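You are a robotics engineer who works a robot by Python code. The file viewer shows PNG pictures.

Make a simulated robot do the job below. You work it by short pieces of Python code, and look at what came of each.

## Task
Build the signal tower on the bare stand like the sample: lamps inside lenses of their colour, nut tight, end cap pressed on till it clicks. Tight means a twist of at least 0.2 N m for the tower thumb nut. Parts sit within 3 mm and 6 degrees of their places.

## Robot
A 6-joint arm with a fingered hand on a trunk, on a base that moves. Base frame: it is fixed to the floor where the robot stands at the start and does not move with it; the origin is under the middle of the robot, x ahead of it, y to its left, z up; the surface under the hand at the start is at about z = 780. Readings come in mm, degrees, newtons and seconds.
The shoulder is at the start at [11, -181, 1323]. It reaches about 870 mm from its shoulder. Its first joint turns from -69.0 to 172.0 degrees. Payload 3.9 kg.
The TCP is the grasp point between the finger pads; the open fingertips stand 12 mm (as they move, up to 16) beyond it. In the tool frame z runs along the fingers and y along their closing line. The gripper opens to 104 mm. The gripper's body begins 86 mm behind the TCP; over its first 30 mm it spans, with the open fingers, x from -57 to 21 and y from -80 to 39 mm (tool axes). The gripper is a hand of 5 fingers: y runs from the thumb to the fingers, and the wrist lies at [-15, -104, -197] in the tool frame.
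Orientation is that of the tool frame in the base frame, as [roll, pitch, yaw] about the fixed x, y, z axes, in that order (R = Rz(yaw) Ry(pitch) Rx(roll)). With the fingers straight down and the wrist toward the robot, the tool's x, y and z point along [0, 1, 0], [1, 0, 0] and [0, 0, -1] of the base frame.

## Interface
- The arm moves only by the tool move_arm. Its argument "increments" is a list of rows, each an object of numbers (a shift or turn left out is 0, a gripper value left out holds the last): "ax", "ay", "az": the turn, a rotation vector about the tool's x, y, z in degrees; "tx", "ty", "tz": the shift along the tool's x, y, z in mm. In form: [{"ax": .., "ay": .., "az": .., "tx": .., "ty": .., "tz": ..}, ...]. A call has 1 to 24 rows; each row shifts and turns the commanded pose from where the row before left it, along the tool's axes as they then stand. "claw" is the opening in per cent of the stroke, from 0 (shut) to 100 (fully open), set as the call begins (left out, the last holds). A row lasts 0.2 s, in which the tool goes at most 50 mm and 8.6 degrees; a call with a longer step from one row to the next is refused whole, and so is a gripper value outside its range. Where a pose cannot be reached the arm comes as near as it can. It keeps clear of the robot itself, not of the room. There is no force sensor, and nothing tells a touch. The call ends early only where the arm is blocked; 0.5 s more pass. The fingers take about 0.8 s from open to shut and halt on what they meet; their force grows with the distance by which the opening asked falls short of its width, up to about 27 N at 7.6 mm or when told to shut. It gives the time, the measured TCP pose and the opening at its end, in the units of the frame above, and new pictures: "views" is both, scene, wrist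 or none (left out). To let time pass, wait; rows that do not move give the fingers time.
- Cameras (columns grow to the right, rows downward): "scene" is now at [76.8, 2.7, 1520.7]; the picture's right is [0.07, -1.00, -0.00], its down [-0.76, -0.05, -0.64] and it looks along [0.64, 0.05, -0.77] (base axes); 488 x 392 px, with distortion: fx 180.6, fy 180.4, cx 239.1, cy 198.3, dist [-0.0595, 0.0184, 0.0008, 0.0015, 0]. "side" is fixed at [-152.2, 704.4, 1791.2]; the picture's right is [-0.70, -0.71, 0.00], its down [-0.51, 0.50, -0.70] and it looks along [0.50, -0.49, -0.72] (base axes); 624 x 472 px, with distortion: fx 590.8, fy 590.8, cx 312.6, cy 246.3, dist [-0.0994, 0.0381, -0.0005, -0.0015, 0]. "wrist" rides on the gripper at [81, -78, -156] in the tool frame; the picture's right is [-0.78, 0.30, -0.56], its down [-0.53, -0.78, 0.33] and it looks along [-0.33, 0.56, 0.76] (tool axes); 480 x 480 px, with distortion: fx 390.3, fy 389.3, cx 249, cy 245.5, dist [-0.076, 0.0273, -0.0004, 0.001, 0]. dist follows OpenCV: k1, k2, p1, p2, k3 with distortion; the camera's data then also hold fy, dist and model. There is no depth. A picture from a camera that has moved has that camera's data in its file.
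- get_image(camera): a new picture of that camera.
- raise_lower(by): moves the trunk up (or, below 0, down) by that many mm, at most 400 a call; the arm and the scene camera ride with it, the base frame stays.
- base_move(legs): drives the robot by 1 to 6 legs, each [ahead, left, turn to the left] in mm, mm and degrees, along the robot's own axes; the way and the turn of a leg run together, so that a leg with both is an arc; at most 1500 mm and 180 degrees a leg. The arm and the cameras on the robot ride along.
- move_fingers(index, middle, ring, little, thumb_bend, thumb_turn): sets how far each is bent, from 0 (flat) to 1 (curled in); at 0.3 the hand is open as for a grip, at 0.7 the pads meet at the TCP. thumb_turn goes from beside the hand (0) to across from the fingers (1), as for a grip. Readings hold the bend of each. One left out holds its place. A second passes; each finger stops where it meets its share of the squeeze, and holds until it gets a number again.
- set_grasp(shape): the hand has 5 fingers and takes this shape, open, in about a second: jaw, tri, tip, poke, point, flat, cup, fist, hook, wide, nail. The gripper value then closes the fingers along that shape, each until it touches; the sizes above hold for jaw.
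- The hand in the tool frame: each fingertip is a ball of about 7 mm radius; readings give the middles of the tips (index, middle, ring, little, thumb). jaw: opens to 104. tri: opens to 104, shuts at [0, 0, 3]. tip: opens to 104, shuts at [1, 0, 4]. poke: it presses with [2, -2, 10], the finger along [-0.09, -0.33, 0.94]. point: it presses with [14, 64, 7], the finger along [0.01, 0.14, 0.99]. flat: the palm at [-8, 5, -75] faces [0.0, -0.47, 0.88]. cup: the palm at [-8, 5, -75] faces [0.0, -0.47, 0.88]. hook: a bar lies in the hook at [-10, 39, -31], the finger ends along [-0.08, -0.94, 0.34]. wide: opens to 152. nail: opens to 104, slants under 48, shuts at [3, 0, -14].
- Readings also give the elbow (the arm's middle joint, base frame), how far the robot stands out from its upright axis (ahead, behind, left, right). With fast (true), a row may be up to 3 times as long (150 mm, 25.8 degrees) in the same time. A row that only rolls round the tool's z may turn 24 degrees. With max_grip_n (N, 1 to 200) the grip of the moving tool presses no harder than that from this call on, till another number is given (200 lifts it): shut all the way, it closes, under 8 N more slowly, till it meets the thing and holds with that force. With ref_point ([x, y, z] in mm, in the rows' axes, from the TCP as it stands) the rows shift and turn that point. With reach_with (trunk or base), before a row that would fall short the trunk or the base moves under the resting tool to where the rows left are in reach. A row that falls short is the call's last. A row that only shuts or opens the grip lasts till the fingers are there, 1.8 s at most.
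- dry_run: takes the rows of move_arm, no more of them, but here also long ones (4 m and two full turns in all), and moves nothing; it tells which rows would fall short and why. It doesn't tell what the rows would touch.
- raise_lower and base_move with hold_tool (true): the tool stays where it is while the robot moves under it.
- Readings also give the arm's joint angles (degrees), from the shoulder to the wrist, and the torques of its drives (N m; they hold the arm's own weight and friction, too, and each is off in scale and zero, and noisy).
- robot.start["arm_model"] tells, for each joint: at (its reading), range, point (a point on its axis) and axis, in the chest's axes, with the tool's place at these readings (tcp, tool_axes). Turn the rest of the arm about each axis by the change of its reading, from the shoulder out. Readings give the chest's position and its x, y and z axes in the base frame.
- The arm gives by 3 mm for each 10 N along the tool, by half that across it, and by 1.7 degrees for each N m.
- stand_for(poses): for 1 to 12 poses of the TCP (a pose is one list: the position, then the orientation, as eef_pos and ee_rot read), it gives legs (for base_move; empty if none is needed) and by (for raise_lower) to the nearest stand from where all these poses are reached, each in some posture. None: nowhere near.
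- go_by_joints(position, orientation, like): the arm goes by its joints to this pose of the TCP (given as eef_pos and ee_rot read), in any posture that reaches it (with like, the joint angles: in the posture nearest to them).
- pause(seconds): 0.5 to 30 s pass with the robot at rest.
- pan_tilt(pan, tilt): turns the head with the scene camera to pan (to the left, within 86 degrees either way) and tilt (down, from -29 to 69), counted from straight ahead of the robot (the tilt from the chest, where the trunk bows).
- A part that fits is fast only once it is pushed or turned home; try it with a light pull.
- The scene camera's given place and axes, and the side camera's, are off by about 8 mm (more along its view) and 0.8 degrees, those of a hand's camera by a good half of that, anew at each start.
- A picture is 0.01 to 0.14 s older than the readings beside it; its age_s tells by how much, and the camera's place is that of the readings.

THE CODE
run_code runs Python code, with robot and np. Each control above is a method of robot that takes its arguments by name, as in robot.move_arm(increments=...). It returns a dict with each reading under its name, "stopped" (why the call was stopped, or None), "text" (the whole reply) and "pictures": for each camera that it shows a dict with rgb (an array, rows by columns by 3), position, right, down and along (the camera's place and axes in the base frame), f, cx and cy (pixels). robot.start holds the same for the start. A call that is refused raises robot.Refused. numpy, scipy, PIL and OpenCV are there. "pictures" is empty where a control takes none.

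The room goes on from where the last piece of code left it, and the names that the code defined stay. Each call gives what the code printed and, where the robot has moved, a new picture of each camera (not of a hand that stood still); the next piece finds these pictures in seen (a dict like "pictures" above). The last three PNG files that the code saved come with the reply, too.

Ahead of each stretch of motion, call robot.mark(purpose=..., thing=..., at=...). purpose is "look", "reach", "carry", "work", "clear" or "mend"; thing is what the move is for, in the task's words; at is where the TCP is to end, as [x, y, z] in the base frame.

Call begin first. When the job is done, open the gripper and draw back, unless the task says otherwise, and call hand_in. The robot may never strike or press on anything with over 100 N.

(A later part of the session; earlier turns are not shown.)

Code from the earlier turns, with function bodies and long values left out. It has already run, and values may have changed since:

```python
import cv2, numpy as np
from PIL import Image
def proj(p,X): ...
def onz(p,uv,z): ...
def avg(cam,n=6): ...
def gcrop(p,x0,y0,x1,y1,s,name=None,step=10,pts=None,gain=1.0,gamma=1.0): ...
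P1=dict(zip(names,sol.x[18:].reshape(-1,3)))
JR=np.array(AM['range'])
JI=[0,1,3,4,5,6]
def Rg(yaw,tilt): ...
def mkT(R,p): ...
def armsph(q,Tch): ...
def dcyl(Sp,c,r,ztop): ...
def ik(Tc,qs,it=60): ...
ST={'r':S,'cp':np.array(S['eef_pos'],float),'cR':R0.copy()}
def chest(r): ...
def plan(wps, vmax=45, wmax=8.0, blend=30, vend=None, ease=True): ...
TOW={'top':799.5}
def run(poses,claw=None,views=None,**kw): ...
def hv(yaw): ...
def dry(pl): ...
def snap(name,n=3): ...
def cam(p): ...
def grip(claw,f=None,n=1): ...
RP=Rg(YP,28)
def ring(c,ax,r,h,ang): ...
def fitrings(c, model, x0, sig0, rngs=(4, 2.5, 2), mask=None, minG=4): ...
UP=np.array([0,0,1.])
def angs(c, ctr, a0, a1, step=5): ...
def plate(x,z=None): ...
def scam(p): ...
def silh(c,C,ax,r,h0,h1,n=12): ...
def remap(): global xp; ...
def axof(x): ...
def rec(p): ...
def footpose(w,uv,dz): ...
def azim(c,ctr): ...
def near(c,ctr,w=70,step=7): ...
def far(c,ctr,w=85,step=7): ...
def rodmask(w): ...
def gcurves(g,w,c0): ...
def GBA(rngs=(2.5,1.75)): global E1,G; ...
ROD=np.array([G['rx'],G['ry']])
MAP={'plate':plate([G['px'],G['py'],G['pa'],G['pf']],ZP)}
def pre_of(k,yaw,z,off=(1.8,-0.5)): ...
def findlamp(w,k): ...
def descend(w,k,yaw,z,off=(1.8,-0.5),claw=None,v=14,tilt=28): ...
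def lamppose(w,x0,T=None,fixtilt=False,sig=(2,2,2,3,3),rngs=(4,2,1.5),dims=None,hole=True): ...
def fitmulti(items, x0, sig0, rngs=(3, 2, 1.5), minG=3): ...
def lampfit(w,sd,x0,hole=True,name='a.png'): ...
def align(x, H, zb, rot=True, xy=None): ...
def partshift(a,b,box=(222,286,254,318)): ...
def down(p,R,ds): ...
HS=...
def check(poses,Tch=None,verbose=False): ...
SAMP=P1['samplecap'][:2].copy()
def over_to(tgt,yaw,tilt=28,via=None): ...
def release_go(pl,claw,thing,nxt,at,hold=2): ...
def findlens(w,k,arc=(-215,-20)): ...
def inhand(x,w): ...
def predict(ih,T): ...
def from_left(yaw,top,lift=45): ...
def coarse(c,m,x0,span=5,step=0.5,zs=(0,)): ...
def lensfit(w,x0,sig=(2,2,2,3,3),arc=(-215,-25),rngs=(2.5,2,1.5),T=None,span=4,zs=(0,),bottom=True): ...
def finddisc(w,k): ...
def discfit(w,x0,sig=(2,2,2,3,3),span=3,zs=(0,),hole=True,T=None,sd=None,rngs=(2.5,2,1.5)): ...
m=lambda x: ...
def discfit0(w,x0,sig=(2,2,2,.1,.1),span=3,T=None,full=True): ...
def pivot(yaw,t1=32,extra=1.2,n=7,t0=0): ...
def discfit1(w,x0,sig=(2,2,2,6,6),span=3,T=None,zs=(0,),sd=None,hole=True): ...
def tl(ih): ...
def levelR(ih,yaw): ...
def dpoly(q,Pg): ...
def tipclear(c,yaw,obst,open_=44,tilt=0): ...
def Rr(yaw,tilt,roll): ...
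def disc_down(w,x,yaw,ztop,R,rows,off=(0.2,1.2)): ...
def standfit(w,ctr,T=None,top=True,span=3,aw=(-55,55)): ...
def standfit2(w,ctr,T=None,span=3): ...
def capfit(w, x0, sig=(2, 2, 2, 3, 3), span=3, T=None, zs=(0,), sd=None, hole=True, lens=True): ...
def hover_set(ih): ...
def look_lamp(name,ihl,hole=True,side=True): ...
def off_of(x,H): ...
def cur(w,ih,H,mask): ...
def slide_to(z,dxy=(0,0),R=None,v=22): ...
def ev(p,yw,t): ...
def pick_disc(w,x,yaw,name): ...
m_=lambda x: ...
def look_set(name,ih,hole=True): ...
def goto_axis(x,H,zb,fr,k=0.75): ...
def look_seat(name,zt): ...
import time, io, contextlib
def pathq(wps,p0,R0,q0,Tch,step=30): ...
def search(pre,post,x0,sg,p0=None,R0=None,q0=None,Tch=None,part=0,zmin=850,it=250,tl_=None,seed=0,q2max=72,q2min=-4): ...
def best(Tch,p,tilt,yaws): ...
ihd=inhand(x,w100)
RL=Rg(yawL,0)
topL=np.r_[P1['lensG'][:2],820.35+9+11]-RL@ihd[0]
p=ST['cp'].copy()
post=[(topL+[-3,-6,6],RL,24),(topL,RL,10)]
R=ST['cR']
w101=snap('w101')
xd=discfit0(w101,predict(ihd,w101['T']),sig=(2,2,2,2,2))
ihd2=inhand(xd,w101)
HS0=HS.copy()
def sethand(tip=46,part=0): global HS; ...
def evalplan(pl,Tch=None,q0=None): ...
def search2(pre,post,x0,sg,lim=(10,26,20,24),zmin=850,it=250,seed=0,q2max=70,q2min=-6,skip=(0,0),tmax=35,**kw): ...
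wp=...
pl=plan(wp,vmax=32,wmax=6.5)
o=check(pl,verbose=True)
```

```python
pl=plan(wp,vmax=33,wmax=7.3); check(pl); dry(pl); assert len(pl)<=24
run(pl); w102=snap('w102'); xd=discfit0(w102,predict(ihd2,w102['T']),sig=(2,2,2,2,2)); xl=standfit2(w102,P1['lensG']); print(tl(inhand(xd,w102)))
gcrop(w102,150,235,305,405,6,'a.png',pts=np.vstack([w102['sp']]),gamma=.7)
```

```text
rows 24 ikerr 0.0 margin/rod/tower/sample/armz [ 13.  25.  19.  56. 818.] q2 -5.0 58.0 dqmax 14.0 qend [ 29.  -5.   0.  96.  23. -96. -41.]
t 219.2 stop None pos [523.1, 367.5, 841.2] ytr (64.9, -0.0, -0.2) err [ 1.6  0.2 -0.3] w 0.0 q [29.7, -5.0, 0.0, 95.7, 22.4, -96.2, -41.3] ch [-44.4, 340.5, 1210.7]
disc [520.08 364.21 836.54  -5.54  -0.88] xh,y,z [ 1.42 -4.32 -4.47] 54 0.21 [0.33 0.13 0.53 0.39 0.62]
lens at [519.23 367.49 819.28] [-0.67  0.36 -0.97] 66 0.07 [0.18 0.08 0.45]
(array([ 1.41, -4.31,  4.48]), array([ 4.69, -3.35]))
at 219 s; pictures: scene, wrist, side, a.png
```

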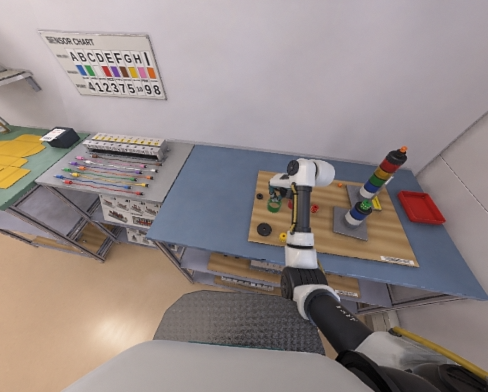

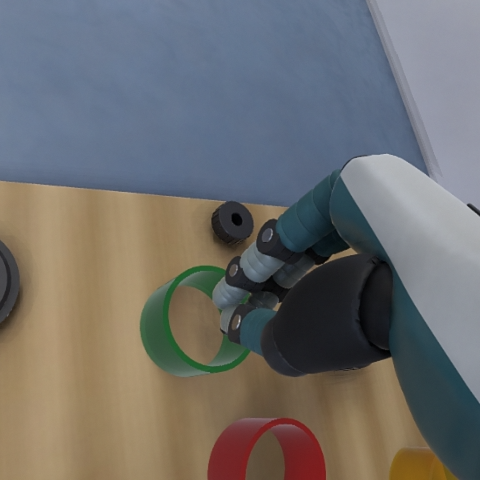

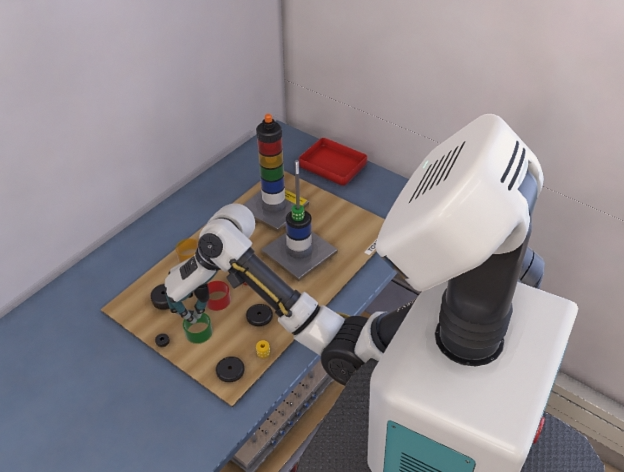

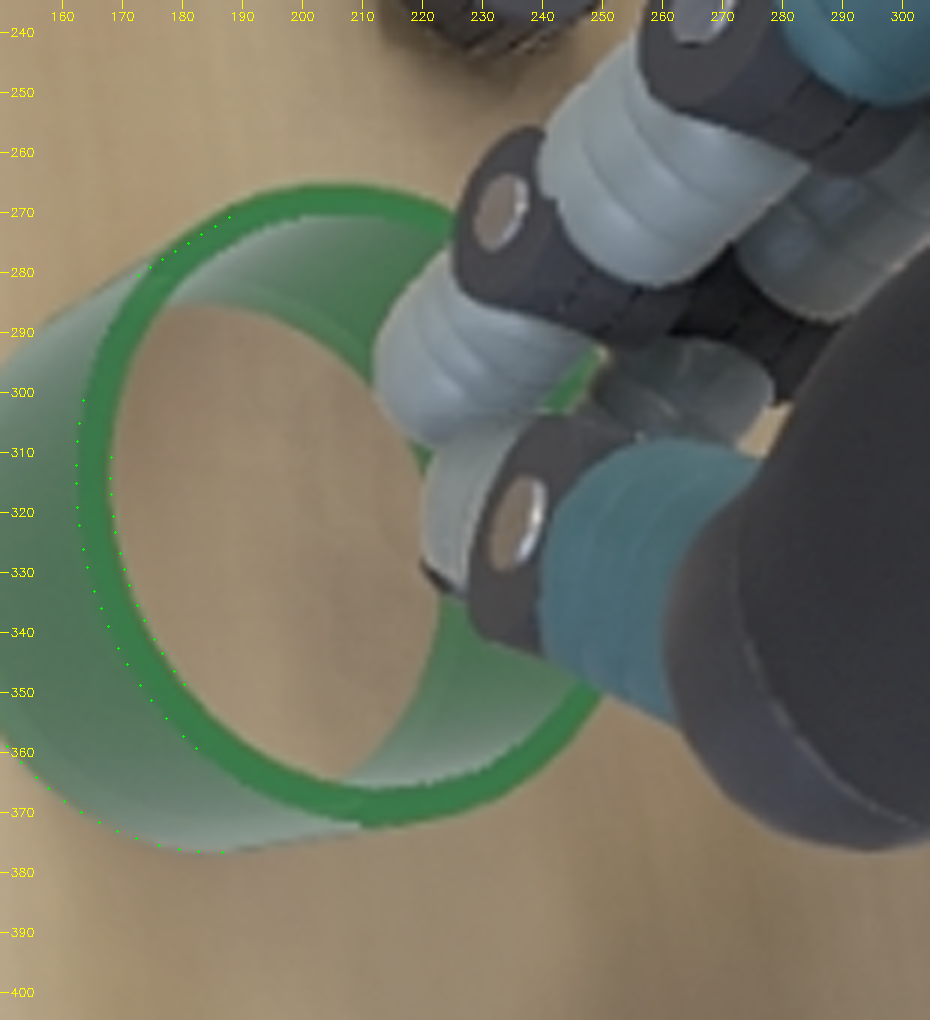

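```python
sethand(46)
sd=avg('side',8); cs=scam(sd); g=onz(cs,(259,312.5),799.35); print(g)
m_=lambda x:[ring(np.r_[x[:2],799.35],UP,27.9,-3,far(cs,g,85,8)),ring(np.r_[x[:2],799.35],UP,27.9,-8,near(cs,g,75,8))]
x0=coarse(cs,m_,np.r_[g[:2],0],6); xx,i=fitrings(cs,m_,x0[:2],[5,5],rngs=(2,1.5),minG=3); print(xx,i['n'],i['med'])
pts=np.vstack([i['fit']]+[proj(cs,P1[k]) for k in ('lampY','d4','nut','lensG','lensR','top','lampR')])
gcrop(sd,140,260,300,400,6,'a.png',pts=pts)
P1['d3']=np.r_[xx,799.35]; Tch=chest(ST['r'])
obst=[np.r_[P1['lampY'][:2],13],np.r_[P1['lensR'][:2],28],np.r_[P1['lampR'][:2],13]]
for yw in range(15,91,15): print(yw,ev(np.r_[xx,800],yw,0),tipclear(P1['d3'],yw,obst,open_=41))
```

```text
[462.90588827 251.08574403 799.35      ]
[462.49144364 252.13455818] 41 0.03589549558693656
15 ([6.0, -3.0, 0.0, 116.0, -2.0, -81.0, -1.0], [20.0, 112.0, 243.0, 20.0]) [26, 28, 51]
30 ([6.0, 4.0, 0.0, 116.0, 13.0, -83.0, -11.0], [27.0, 102.0, 246.0, 21.0]) [30, 25, 62]
45 ([8.0, 11.0, 0.0, 115.0, 27.0, -85.0, -22.0], [29.0, 73.0, 237.0, 27.0]) [38, 27, 73]
60 ([10.0, 15.0, 0.0, 112.0, 40.0, -88.0, -33.0], [27.0, 46.0, 209.0, 37.0]) [48, 33, 83]
75 ([14.0, 18.0, 0.0, 108.0, 49.0, -94.0, -46.0], [21.0, 21.0, 183.0, 47.0]) [57, 42, 75]
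90 ([19.0, 18.0, 0.0, 102.0, 55.0, -101.0, -59.0], [14.0, 4.0, 160.0, 55.0]) [46, 52, 72]
at 219 s; pictures: a.png
```

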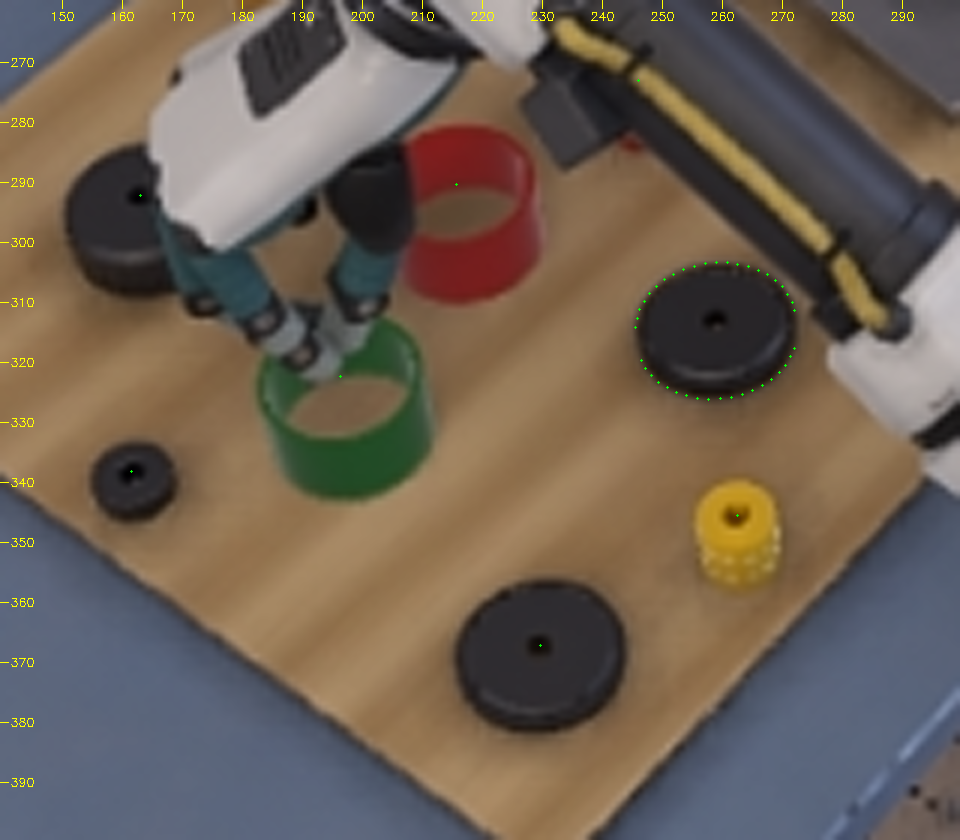

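```python
yaw=55; xh,yh=hv(yaw); tgt=np.r_[P1['d3'][:2],814]-0.2*xh-1.2*yh
pl=plan([(tgt+[6,12,30],Rg(yaw,0)),(tgt,Rg(yaw,0),15)],vmax=35,blend=15); check(pl); dry(pl)
robot.mark(purpose='mend',thing='black disc',at=[float(tgt[0]),float(tgt[1]),800.5])
run(pl,claw=62); w103=snap('w103'); x=discfit0(w103,np.r_[P1['d3'],0,0],sig=(2,2,2,1,1),span=4); Image.fromarray(w103['im']).save('a.png'); print(ST['r']['fingertips'])
```

```text
rows 7 ikerr 0.0 margin/rod/tower/sample/armz [ 18.  78.  80. 217. 826.] q2 -5.0 15.0 dqmax 6.0 qend [ 10.  15.   0. 115.  37. -89. -28.]
t 221.2 stop None pos [463.3, 249.5, 814.4] ytr (55.0, -0.1, 0.1) err [ 1.3 -1.5  0.4] w 63.6 q [9.9, 14.5, 0.0, 115.8, 35.9, -89.3, -27.7] ch [-44.3, 339.1, 1212.3]
disc [4.6210e+02 2.5280e+02 7.9862e+02 2.1000e-01 1.7000e-01] xh,y,z [  2.04   1.57 -15.02] 104 0.09 [0.16 0.06 0.28 0.21 0.27]
[[9.5, 38.6, 4.3], [-9.0, 38.6, 4.1], [-25.2, -6.3, -54.8], [-35.6, -8.6, -61.8], [0.3, -39.2, 2.6]]
at 221 s; pictures: scene, wrist, side, a.png
```

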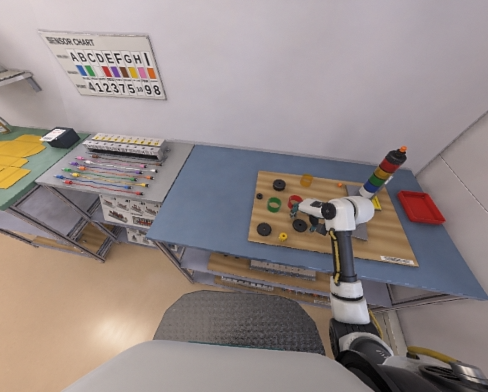

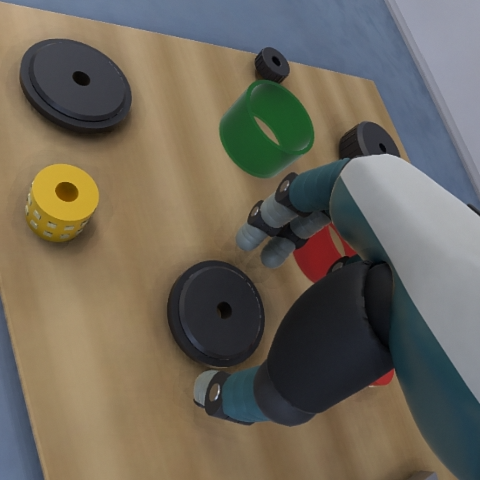

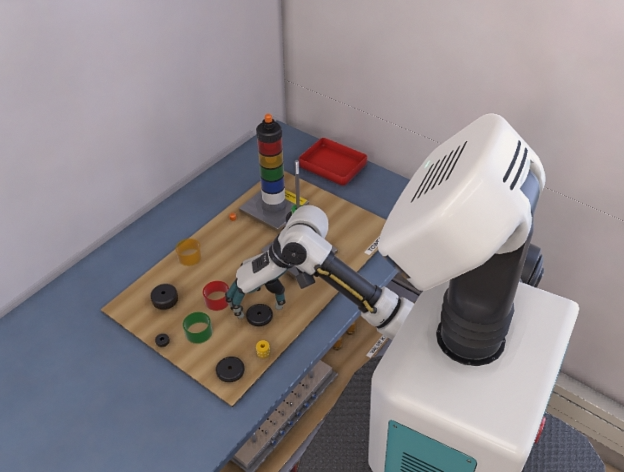

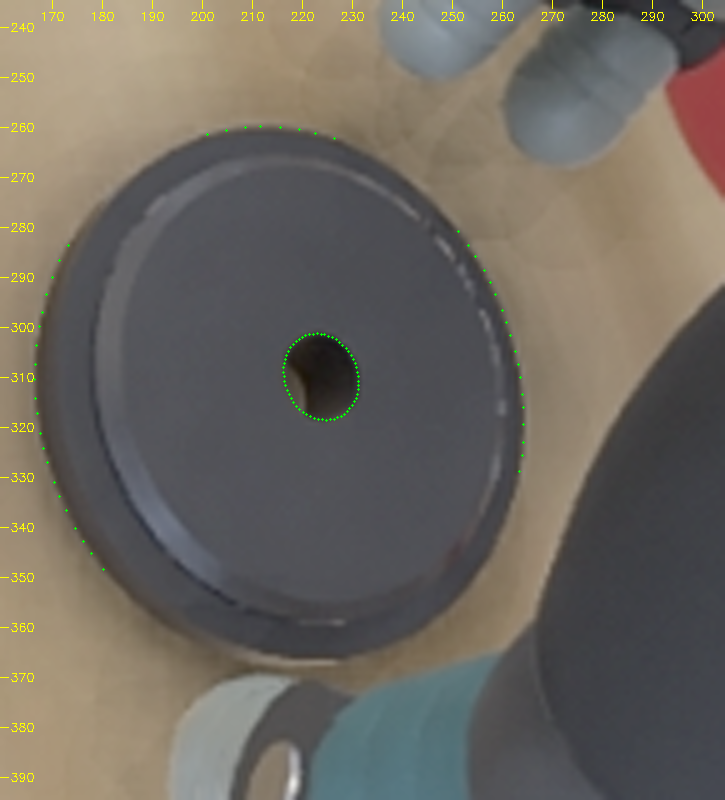

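```python
def pick_disc(w,x,yaw,name,f=2.5):
    R=Rg(yaw,0); disc_down(w,x,yaw,-1.3,R,[0.62,0.25,0.05,0],off=(0.2,0.4)); a=snap(name+'a'); x=discfit0(a,x); dz=x[2]-a['T'][2,3]
    if dz<-1.2 or dz>0.2:
        disc_down(a,x,yaw,-0.7,R,[0],off=(0.2,0.4)); a=snap(name+'b'); x=discfit0(a,x); dz=x[2]-a['T'][2,3]
    print('dz',dz)
    if -1.6<dz<0.3:
        grip(0,f,n=2); b=snap(name+'c'); x=discfit0(b,x,sig=(2,2,2,2,2)); Image.fromarray(np.hstack([a['im'],b['im']])).save('a.png'); return b,x
    Image.fromarray(a['im']).save('a.png'); return a,x
w104,x=pick_disc(w103,x,yaw,'w104')
ihd=inhand(x,w104); print(tl(ihd))
```

```text
t 222.5 stop None pos [462.6, 254.9, 800.5] ytr (55.0, -0.1, 0.1) err [1.5 1.8 0.2] w 63.6 q [9.3, 13.3, 0.0, 114.0, 34.8, -87.5, -29.4] ch [-44.3, 339.2, 1212.3]
[[9.5, 38.6, 4.3], [-9.0, 38.6, 4.1], [-25.2, -6.3, -54.8], [-35.6, -8.6, -61.8], [0.3, -39.2, 2.6]] [8.27, 2.99, -0.57, 6.65, -0.32, 0.62, -0.01]
disc [4.6236e+02 2.5395e+02 7.9901e+02 1.4000e-01 1.6000e-01] xh,y,z [ 0.35 -0.99 -1.38] 99 0.09 [0.12 0.05 0.19 0.11 0.09]
t 223.0 stop None pos [461.5, 252.3, 800.1] ytr (55.0, -0.1, 0.2) err [1.3 0.3 0.5] w 63.5 q [9.0, 13.6, 0.0, 114.3, 35.1, -87.3, -29.2] ch [-44.5, 339.2, 1212.3]
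[[9.5, 38.6, 4.3], [-9.0, 38.6, 4.1], [-25.2, -6.3, -54.8], [-35.6, -8.6, -61.8], [0.3, -39.2, 2.6]] [7.96, 4.28, -0.45, 5.52, -0.29, 0.45, 0.0]
disc [4.6246e+02 2.5247e+02 7.9842e+02 7.0000e-02 1.5000e-01] xh,y,z [-0.11  0.74 -1.33] 103 0.1 [0.13 0.05 0.2  0.12 0.1 ]
dz -1.3293304004497486
t 224.3 stop None pos [461.0, 252.1, 798.8] ytr (55.0, -0.1, 0.1) err [ 0.8  0.1 -0.8] w 50.6 q [9.0, 13.6, 0.0, 114.4, 35.0, -87.4, -29.2] ch [-44.5, 339.1, 1212.3]
[0.5, 0.51, 0.97, 0.98, 0.51, 1.0] [[8.9, 32.4, 3.2], [-9.0, 32.0, 4.0], [-24.2, -7.6, -58.4], [-36.0, -7.5, -65.3], [-0.3, -33.7, 2.2]]
disc [ 4.6199e+02  2.5216e+02  7.9741e+02 -1.0000e-02 -2.8000e-01] xh,y,z [-0.07  0.84 -1.75] 100 0.08 [0.17 0.05 0.27 0.2  0.33]
(array([-0.07,  0.83,  1.75]), array([-0.26, -0.12]))
at 224 s; pictures: scene, wrist, side, a.png
```

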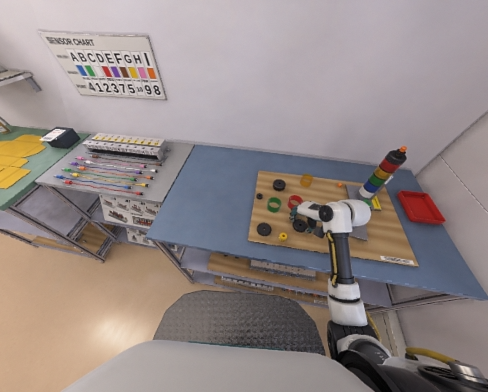

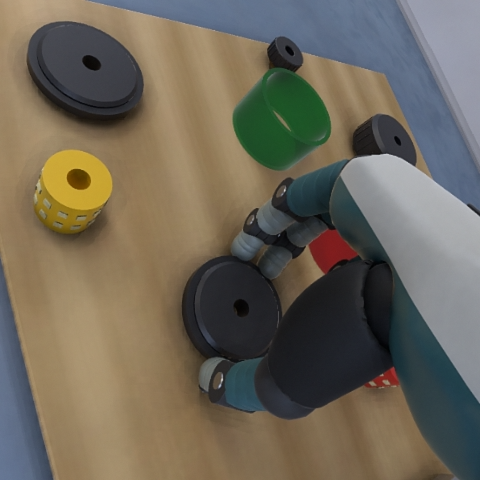

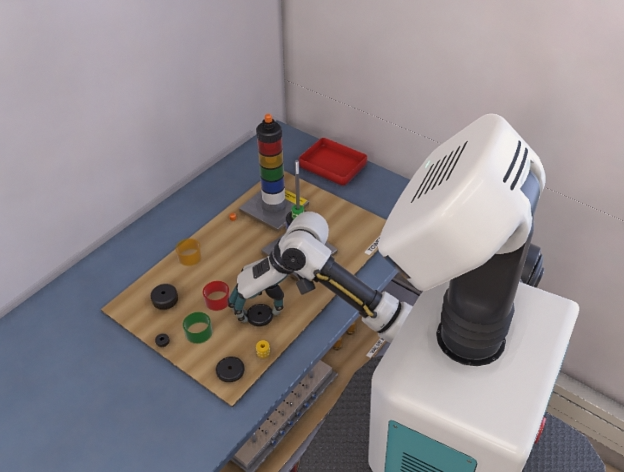

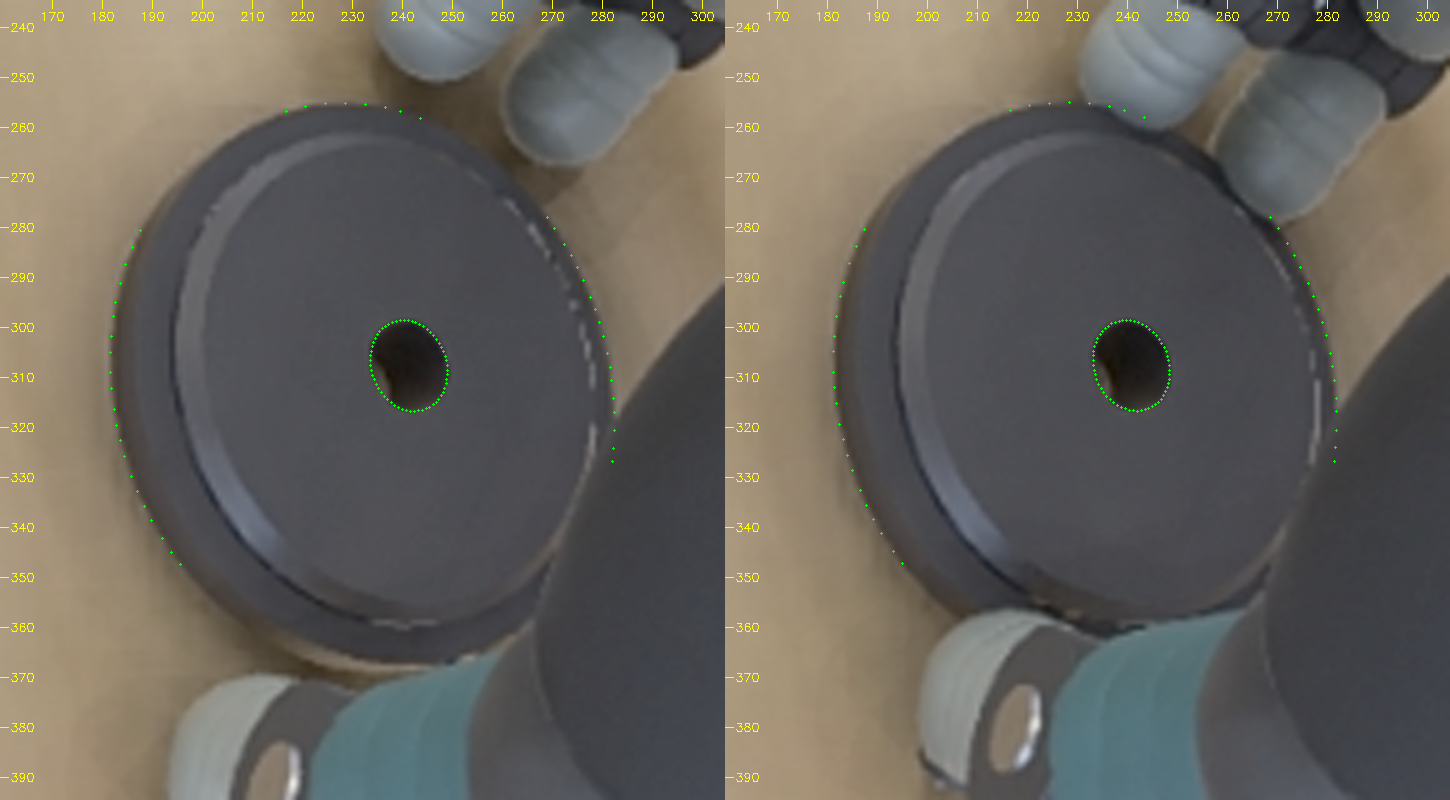

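```python
R=ST['cR']; run([(ST['cp']+[0,0,-1.6],R)])
w105=snap('w105'); x=discfit0(w105,x,sig=(2,2,2,1,1)); print(ST['r']['joint torques'],ST['r']['fingertips']); Image.fromarray(np.hstack([w104['im'],w105['im']])).save('a.png')
```

```text
t 224.7 stop None pos [461.1, 252.4, 798.8] ytr (55.0, -0.2, 0.2) err [0.9 0.4 0.8] w 50.5 q [8.9, 13.6, 0.0, 114.4, 35.0, -87.4, -29.2] ch [-44.5, 339.2, 1212.3]
disc [ 4.6193e+02  2.5221e+02  7.9747e+02 -7.0000e-02 -9.0000e-02] xh,y,z [-0.08  0.54 -1.68] 97 0.11 [0.18 0.05 0.28 0.21 0.32]
[6.93, 3.77, -0.11, 5.69, -0.11, 0.36, -0.01] [[8.9, 32.4, 3.2], [-9.0, 32.0, 4.0], [-26.1, -6.3, -60.0], [-36.0, -7.5, -65.3], [-0.3, -33.7, 2.2]]
at 225 s; pictures: scene, wrist, side, a.png
```

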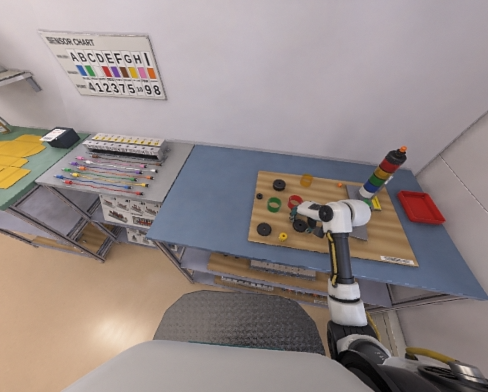

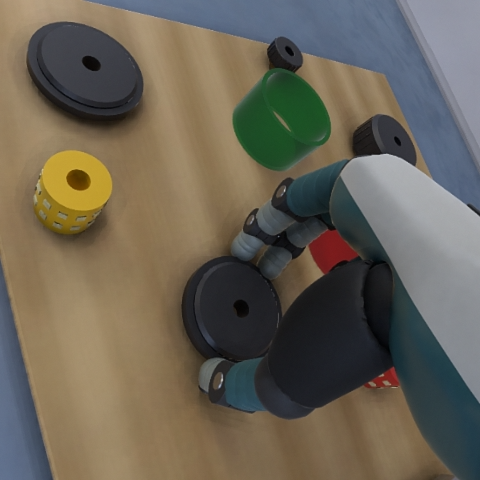

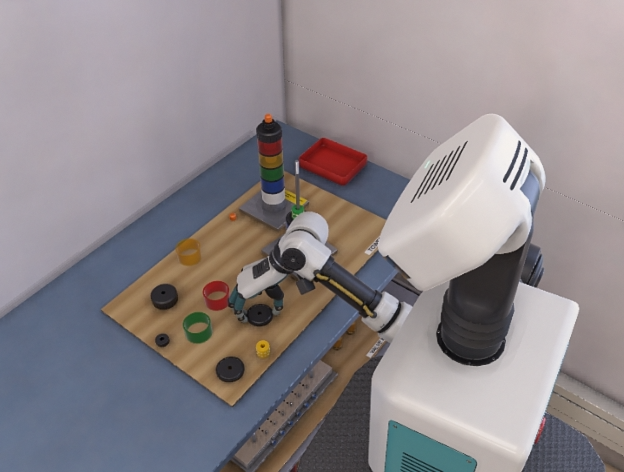

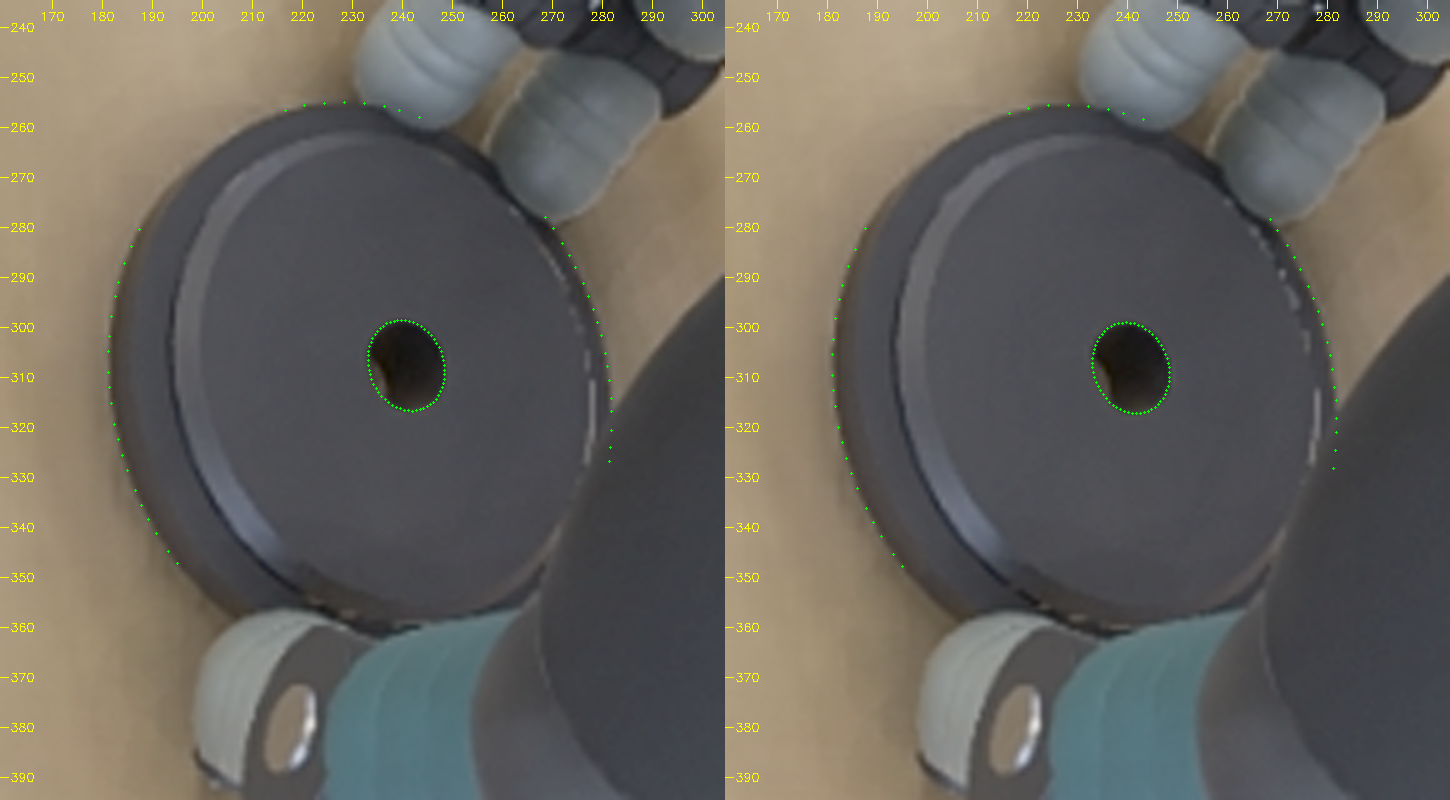

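```python
ihd=inhand(x,w105); topL=np.r_[xl[:2],820.35+8+11]-RL@ihd[0]-[1.0,0.3,0]; p=ST['cp'].copy()
robot.mark(purpose='carry',thing='black disc onto the green lens',at=[float(topL[0]),float(topL[1]),829.5])
sv=ST['cp'].copy(); pl=[(p+[0,0,4],R),(p+[0,0,12],R)]; ST['cp']=pl[-1][0]
pl+=plan([(p+[4,14,46],R,22),(topL+[-2,-5,4],RL,32),(topL,RL,10)],blend=18); ST['cp']=sv
check(pl); print(np.array([a[0] for a in pl]).round().tolist()); dry(pl)
run(pl); w106=snap('w106'); xd=discfit0(w106,predict(ihd,w106['T']),sig=(2,2,2,2,2)); xl=standfit2(w106,P1['lensG']); print(tl(inhand(xd,w106)))
Image.fromarray(np.hstack([w106['im'][:800],gcrop(w106,150,235,305,395,5,pts=np.vstack([w106['sp']]),gamma=.7)])).save('a.png')
```

```text
rows 9 ikerr 0.0 margin/rod/tower/sample/armz [ 18.  80.  75. 220. 825.] q2 -5.0 14.0 dqmax 5.0 qend [ 29.  -5.   0.  96.  23. -96. -41.]
[[460.0, 252.0, 802.0], [460.0, 252.0, 810.0], [462.0, 257.0, 823.0], [465.0, 267.0, 839.0], [477.0, 289.0, 844.0], [490.0, 314.0, 845.0], [504.0, 339.0, 845.0], [514.0, 359.0, 844.0], [518.0, 367.0, 841.0]]
t 227.0 stop None pos [519.0, 368.1, 842.5] ytr (64.9, 0.1, -0.0) err [1.1 1.4 1.5] w 50.8 q [28.9, -5.1, 0.0, 97.2, 22.6, -96.6, -41.0] ch [-42.3, 341.8, 1210.0]
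disc [519.09 369.23 840.85  -1.21   0.9 ] xh,y,z [ 0.24  0.68 -1.71] 100 0.1 [0.16 0.08 0.27 0.2  0.33]
lens at [519.81 368.75 820.07] [-0.09  1.62 -0.19] 67 0.06 [0.17 0.07 0.4 ]
(array([0.24, 0.68, 1.71]), array([1.6 , 0.32]))
at 227 s; pictures: scene, wrist, side, a.png
```

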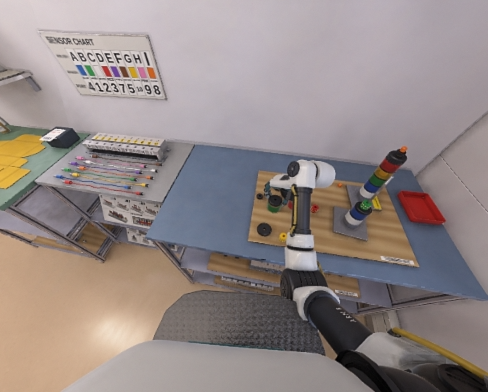

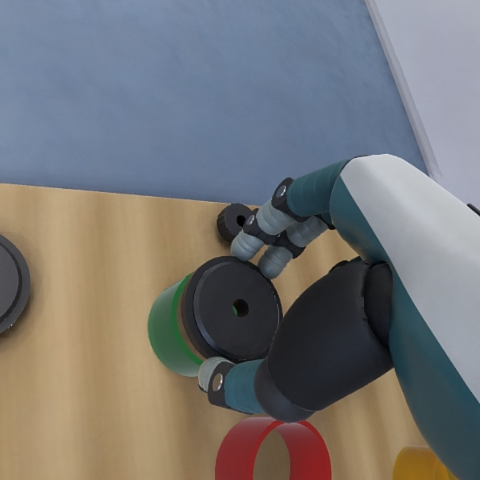

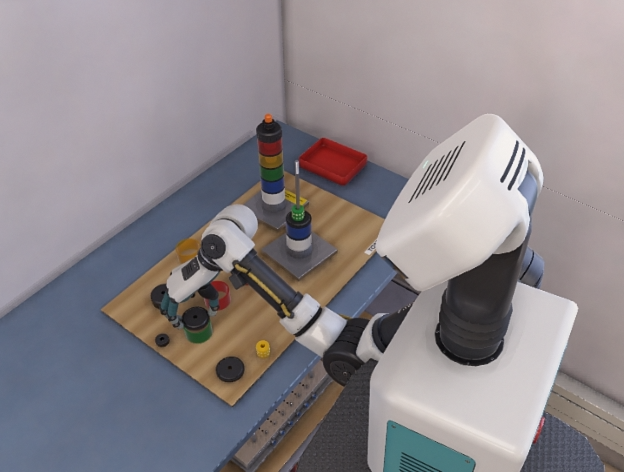

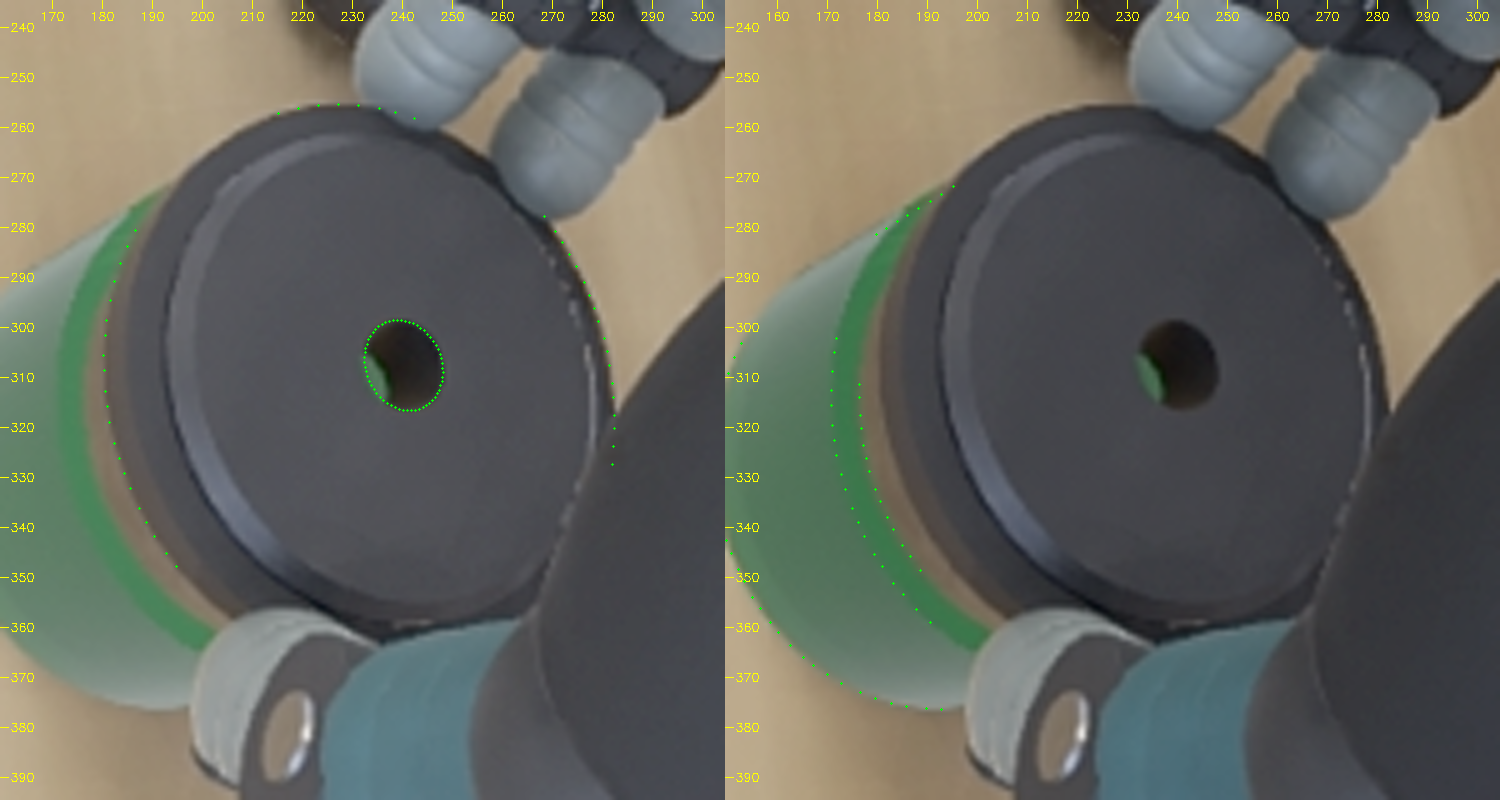

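```python
def seat_disc(xd,xl,name):
    p,R=align(xd,11,xl[2]-3+0.1,xy=xl[:2]); H_=ST['cp'][2]-p[2]; run(down(p,R,[-H_+2.5,-5,-2,0]))
    w=snap(name); x=discfit0(w,np.r_[xl[:2],xl[2]+8,0,0],sig=(2,2,2,2,2)); c=cam(w); Ab=angs(c,xl,88,215,4)
    xx,i=fitrings(c,lambda x:[ring(x[:3],UP,27.9,-32,Ab)],xl,[3,3,.6],rngs=(3,2,1.5),minG=2.5); d=x[:3]-xx; print('disc-lens',d.round(2))
    gcrop(w,140,245,300,395,5,'a.png',gamma=.6,pts=i['fit']); return w,x,d
w107,x,d=seat_disc(xd,xl,'w107')
if np.linalg.norm(d[:2])<2 and d[2]<10.3:
    MAP.pop('lensG',None)
    yaw=30; ctr=x[:2].copy(); xh,yh=hv(yaw); tgt=np.r_[ctr,811.0]-2.0*xh+0.0*yh-[0.8,0.3,0]
    pl=plan([(tgt+[0,0,11],Rg(48,13)),(tgt,Rg(yaw,28))],vmax=15,wmax=7,blend=20); check(pl); dry(pl)
    robot.mark(purpose='clear',thing='black disc',at=[float(v) for v in ST['cp']]); grip(72)
    robot.mark(purpose='reach',thing='green lens with its disc',at=[float(v) for v in tgt]); run(pl)
    w108=snap('w108'); x=capfit(w108,np.r_[ctr,828,0,0]); Image.fromarray(w108['im']).save('b.png')
```

```text
t 228.0 stop None pos [520.9, 366.7, 829.3] ytr (64.79, 1.5, 0.5) err [2.2 0.4 1. ] w 50.8 q [28.6, -3.9, 0.0, 95.0, 24.8, -94.7, -41.0] ch [-42.4, 341.8, 1210.0]
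disc [ 5.2081e+02  3.6779e+02  8.2814e+02 -7.0000e-02 -0.0000e+00] xh,y,z [ 0.35  0.74 -1.48] 96 0.1 [0.17 0.09 0.3  0.2  0.33]
disc-lens [ 0.61 -0.29  8.12]
rows 8 ikerr 0.0 margin/rod/tower/sample/armz [ 20.  92.  74. 202. 835.] q2 -4.0 3.0 dqmax 6.0 qend [ 23.   3.   0.  95.  35. -82.  -1.]
t 229.2 stop None pos [520.8, 366.8, 829.2] ytr (64.89, 1.5, 0.5) err [2.1 0.5 0.9] w 74.5 q [28.6, -3.9, 0.0, 95.0, 24.8, -94.7, -41.0] ch [-42.5, 341.8, 1210.0]
[0.41, 0.41, 0.96, 0.97, 0.42, 0.99] [[9.2, 43.5, 3.8], [-9.4, 45.3, 4.0], [-23.9, -7.3, -55.9], [-36.9, -7.7, -61.3], [0.2, -45.8, 2.2]]
t 231.2 stop None pos [523.3, 365.3, 810.8] ytr (29.95, 27.9, -0.09) err [ 2.3 -0.5 -0.2] w 74.8 q [22.9, 2.7, 0.0, 95.1, 34.2, -81.8, -0.6] ch [-42.5, 341.3, 1210.0]
set [ 5.2092e+02  3.6701e+02  8.2879e+02  1.1000e-01  2.9000e-01 -5.0000e-01] xh,y,z [ 2.49 -0.79 17.69] 134 0.1 [0.09 0.08 0.24 0.2  0.2  0.7 ] hole bottom-rod [-13.76 299.69 817.79] tilt xh,y 0.19 0.24
at 231 s; pictures: scene, wrist, side, a.png, b.png
```

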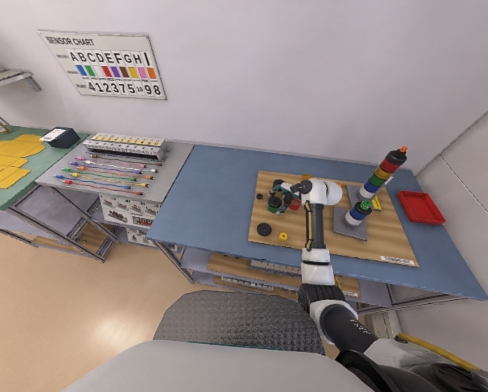

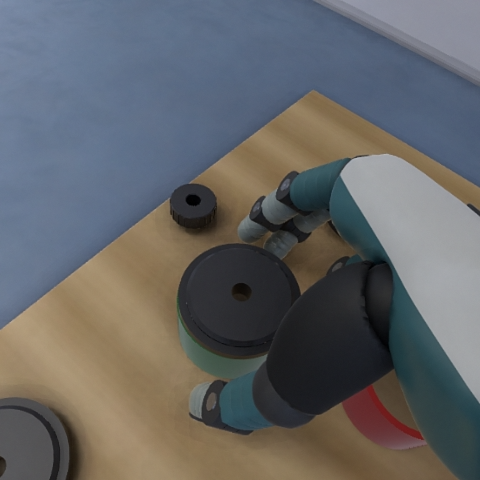

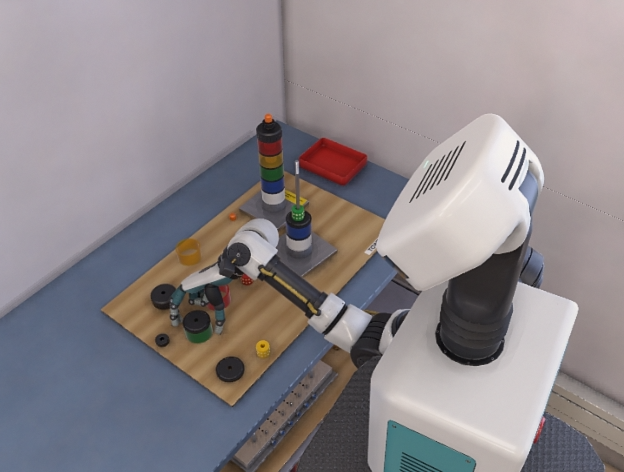

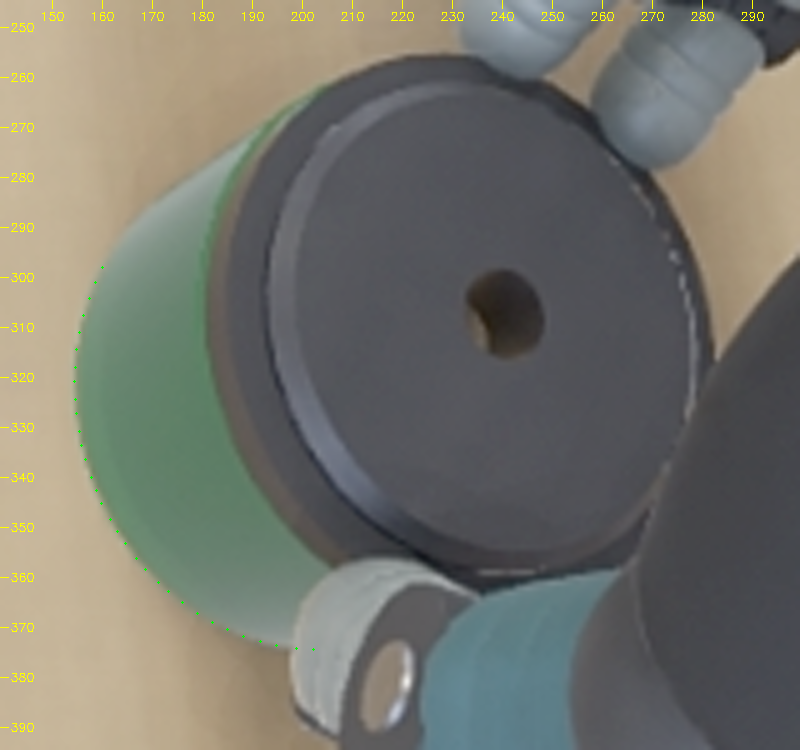

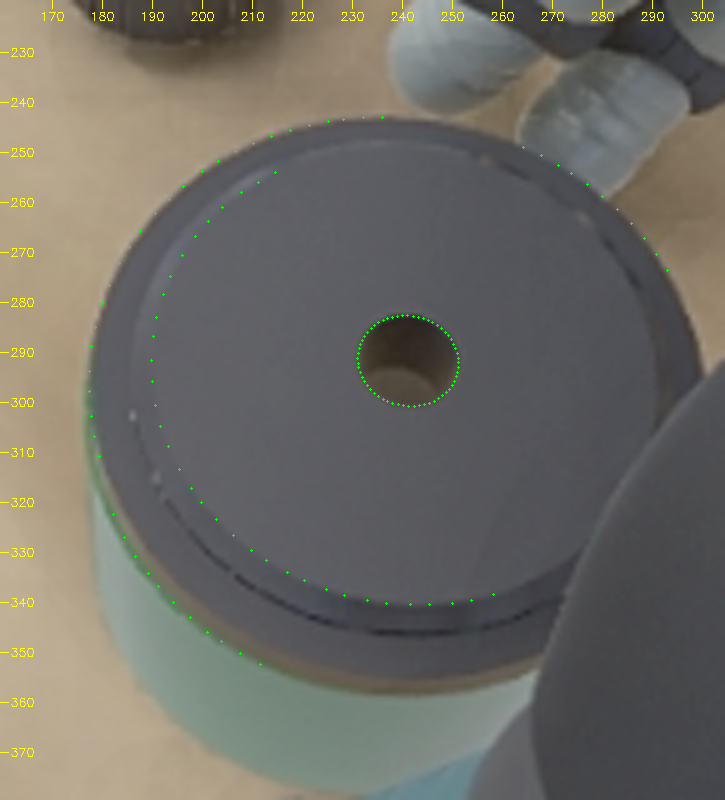

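```python
grip(0,4.5,n=2)
w109=snap('w109'); x=capfit(w109,x); ih=inhand(x,w109); print(tl(ih)); top=hover_set(ih)+[-0.2,0.8,0]; print(top)
p=ST['cp'].copy()
wp=[(p+[0,-3,50],RP,22),([535,290,1000],RP),([552,150,1105],RP),(np.r_[top[:2],1101],RP,35),(top+[0,0,.5],RP,18)]
pl=plan(wp,vmax=42); o=check(pl); dry(pl); assert o[:,1].min()>10 and o[:,2].min()>20 and abs(tl(ih)[1][0]-28)<3
robot.mark(purpose='carry',thing='green lens with its disc',at=[float(top[0]),float(top[1]),923.0])
run(pl); w110,x,ih2=look_set('w110',ih); print(tl(ih),tl(ih2))
```

```text
t 233.0 stop None pos [523.4, 365.5, 811.0] ytr (29.95, 27.9, -0.09) err [ 2.4 -0.3  0. ] w 51.1 q [22.9, 2.7, 0.0, 95.1, 34.2, -81.9, -0.6] ch [-42.5, 341.4, 1210.0]
[0.5, 0.51, 0.98, 0.99, 0.5, 1.0] [[8.4, 33.1, 3.4], [-9.2, 31.7, 4.0], [-23.8, -6.3, -59.4], [-35.5, -7.6, -64.7], [0.3, -34.2, 3.1]]
set [ 5.2206e+02  3.6727e+02  8.2846e+02 -2.0000e-02 -5.6000e-01 -5.0000e-01] xh,y,z [ 2.02  0.15 17.18] 136 0.11 [0.07 0.07 0.2  0.19 0.2  0.7 ] hole bottom-rod [-12.59 300.12 817.46] tilt xh,y -0.48 -0.3
(array([  9.85,   0.13, -14.23]), array([27.5 , -0.35]))
[ 534.95291861   65.94291224 1052.63593894]
rows 16 ikerr 0.0 margin/rod/tower/sample/armz [ 15.  33.  79.  63. 837.] q2 3.0 67.0 dqmax 8.0 qend [ 31.  67.   0.  94.  98. -84.   5.]
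t 236.6 stop None pos [535.0, 67.3, 1054.6] ytr (29.99, 28.0, -0.18) err [0.  1.4 1.5] w 50.4 q [31.5, 66.1, 0.0, 95.4, 96.8, -84.3, 6.3] ch [-43.5, 338.6, 1210.5]
locate [-0.58 -0.19  0.62 -0.06  0.02 -0.05] n 225 med 0.07 sd [0.22 0.17 0.19] -> [ 535.16   67.4  1053.87]
bias [ 535.    65.9 1053.1] [0.21 1.46 0.74] rot [0.03 0.07 0.02] [10.74, 13.32, -0.51, 2.61, -0.17, 0.52, -0.03]
set [ 5.34210e+02  6.87700e+01  1.07025e+03  1.30000e-01 -1.72000e+00
 -5.00000e-01] xh,y,z [ 1.66 -0.14 16.38] 138 0.11 [0.07 0.07 0.2  0.19 0.2  0.7 ] hole bottom-rod [-4.80000e-01  1.84000e+00  1.05925e+03] tilt xh,y -1.55 -0.75
(array([  9.85,   0.13, -14.23]), array([27.5 , -0.35])) (array([  9.17,  -0.15, -13.67]), array([26.5 , -0.79]))
at 237 s; pictures: scene, wrist, side, a.png
```

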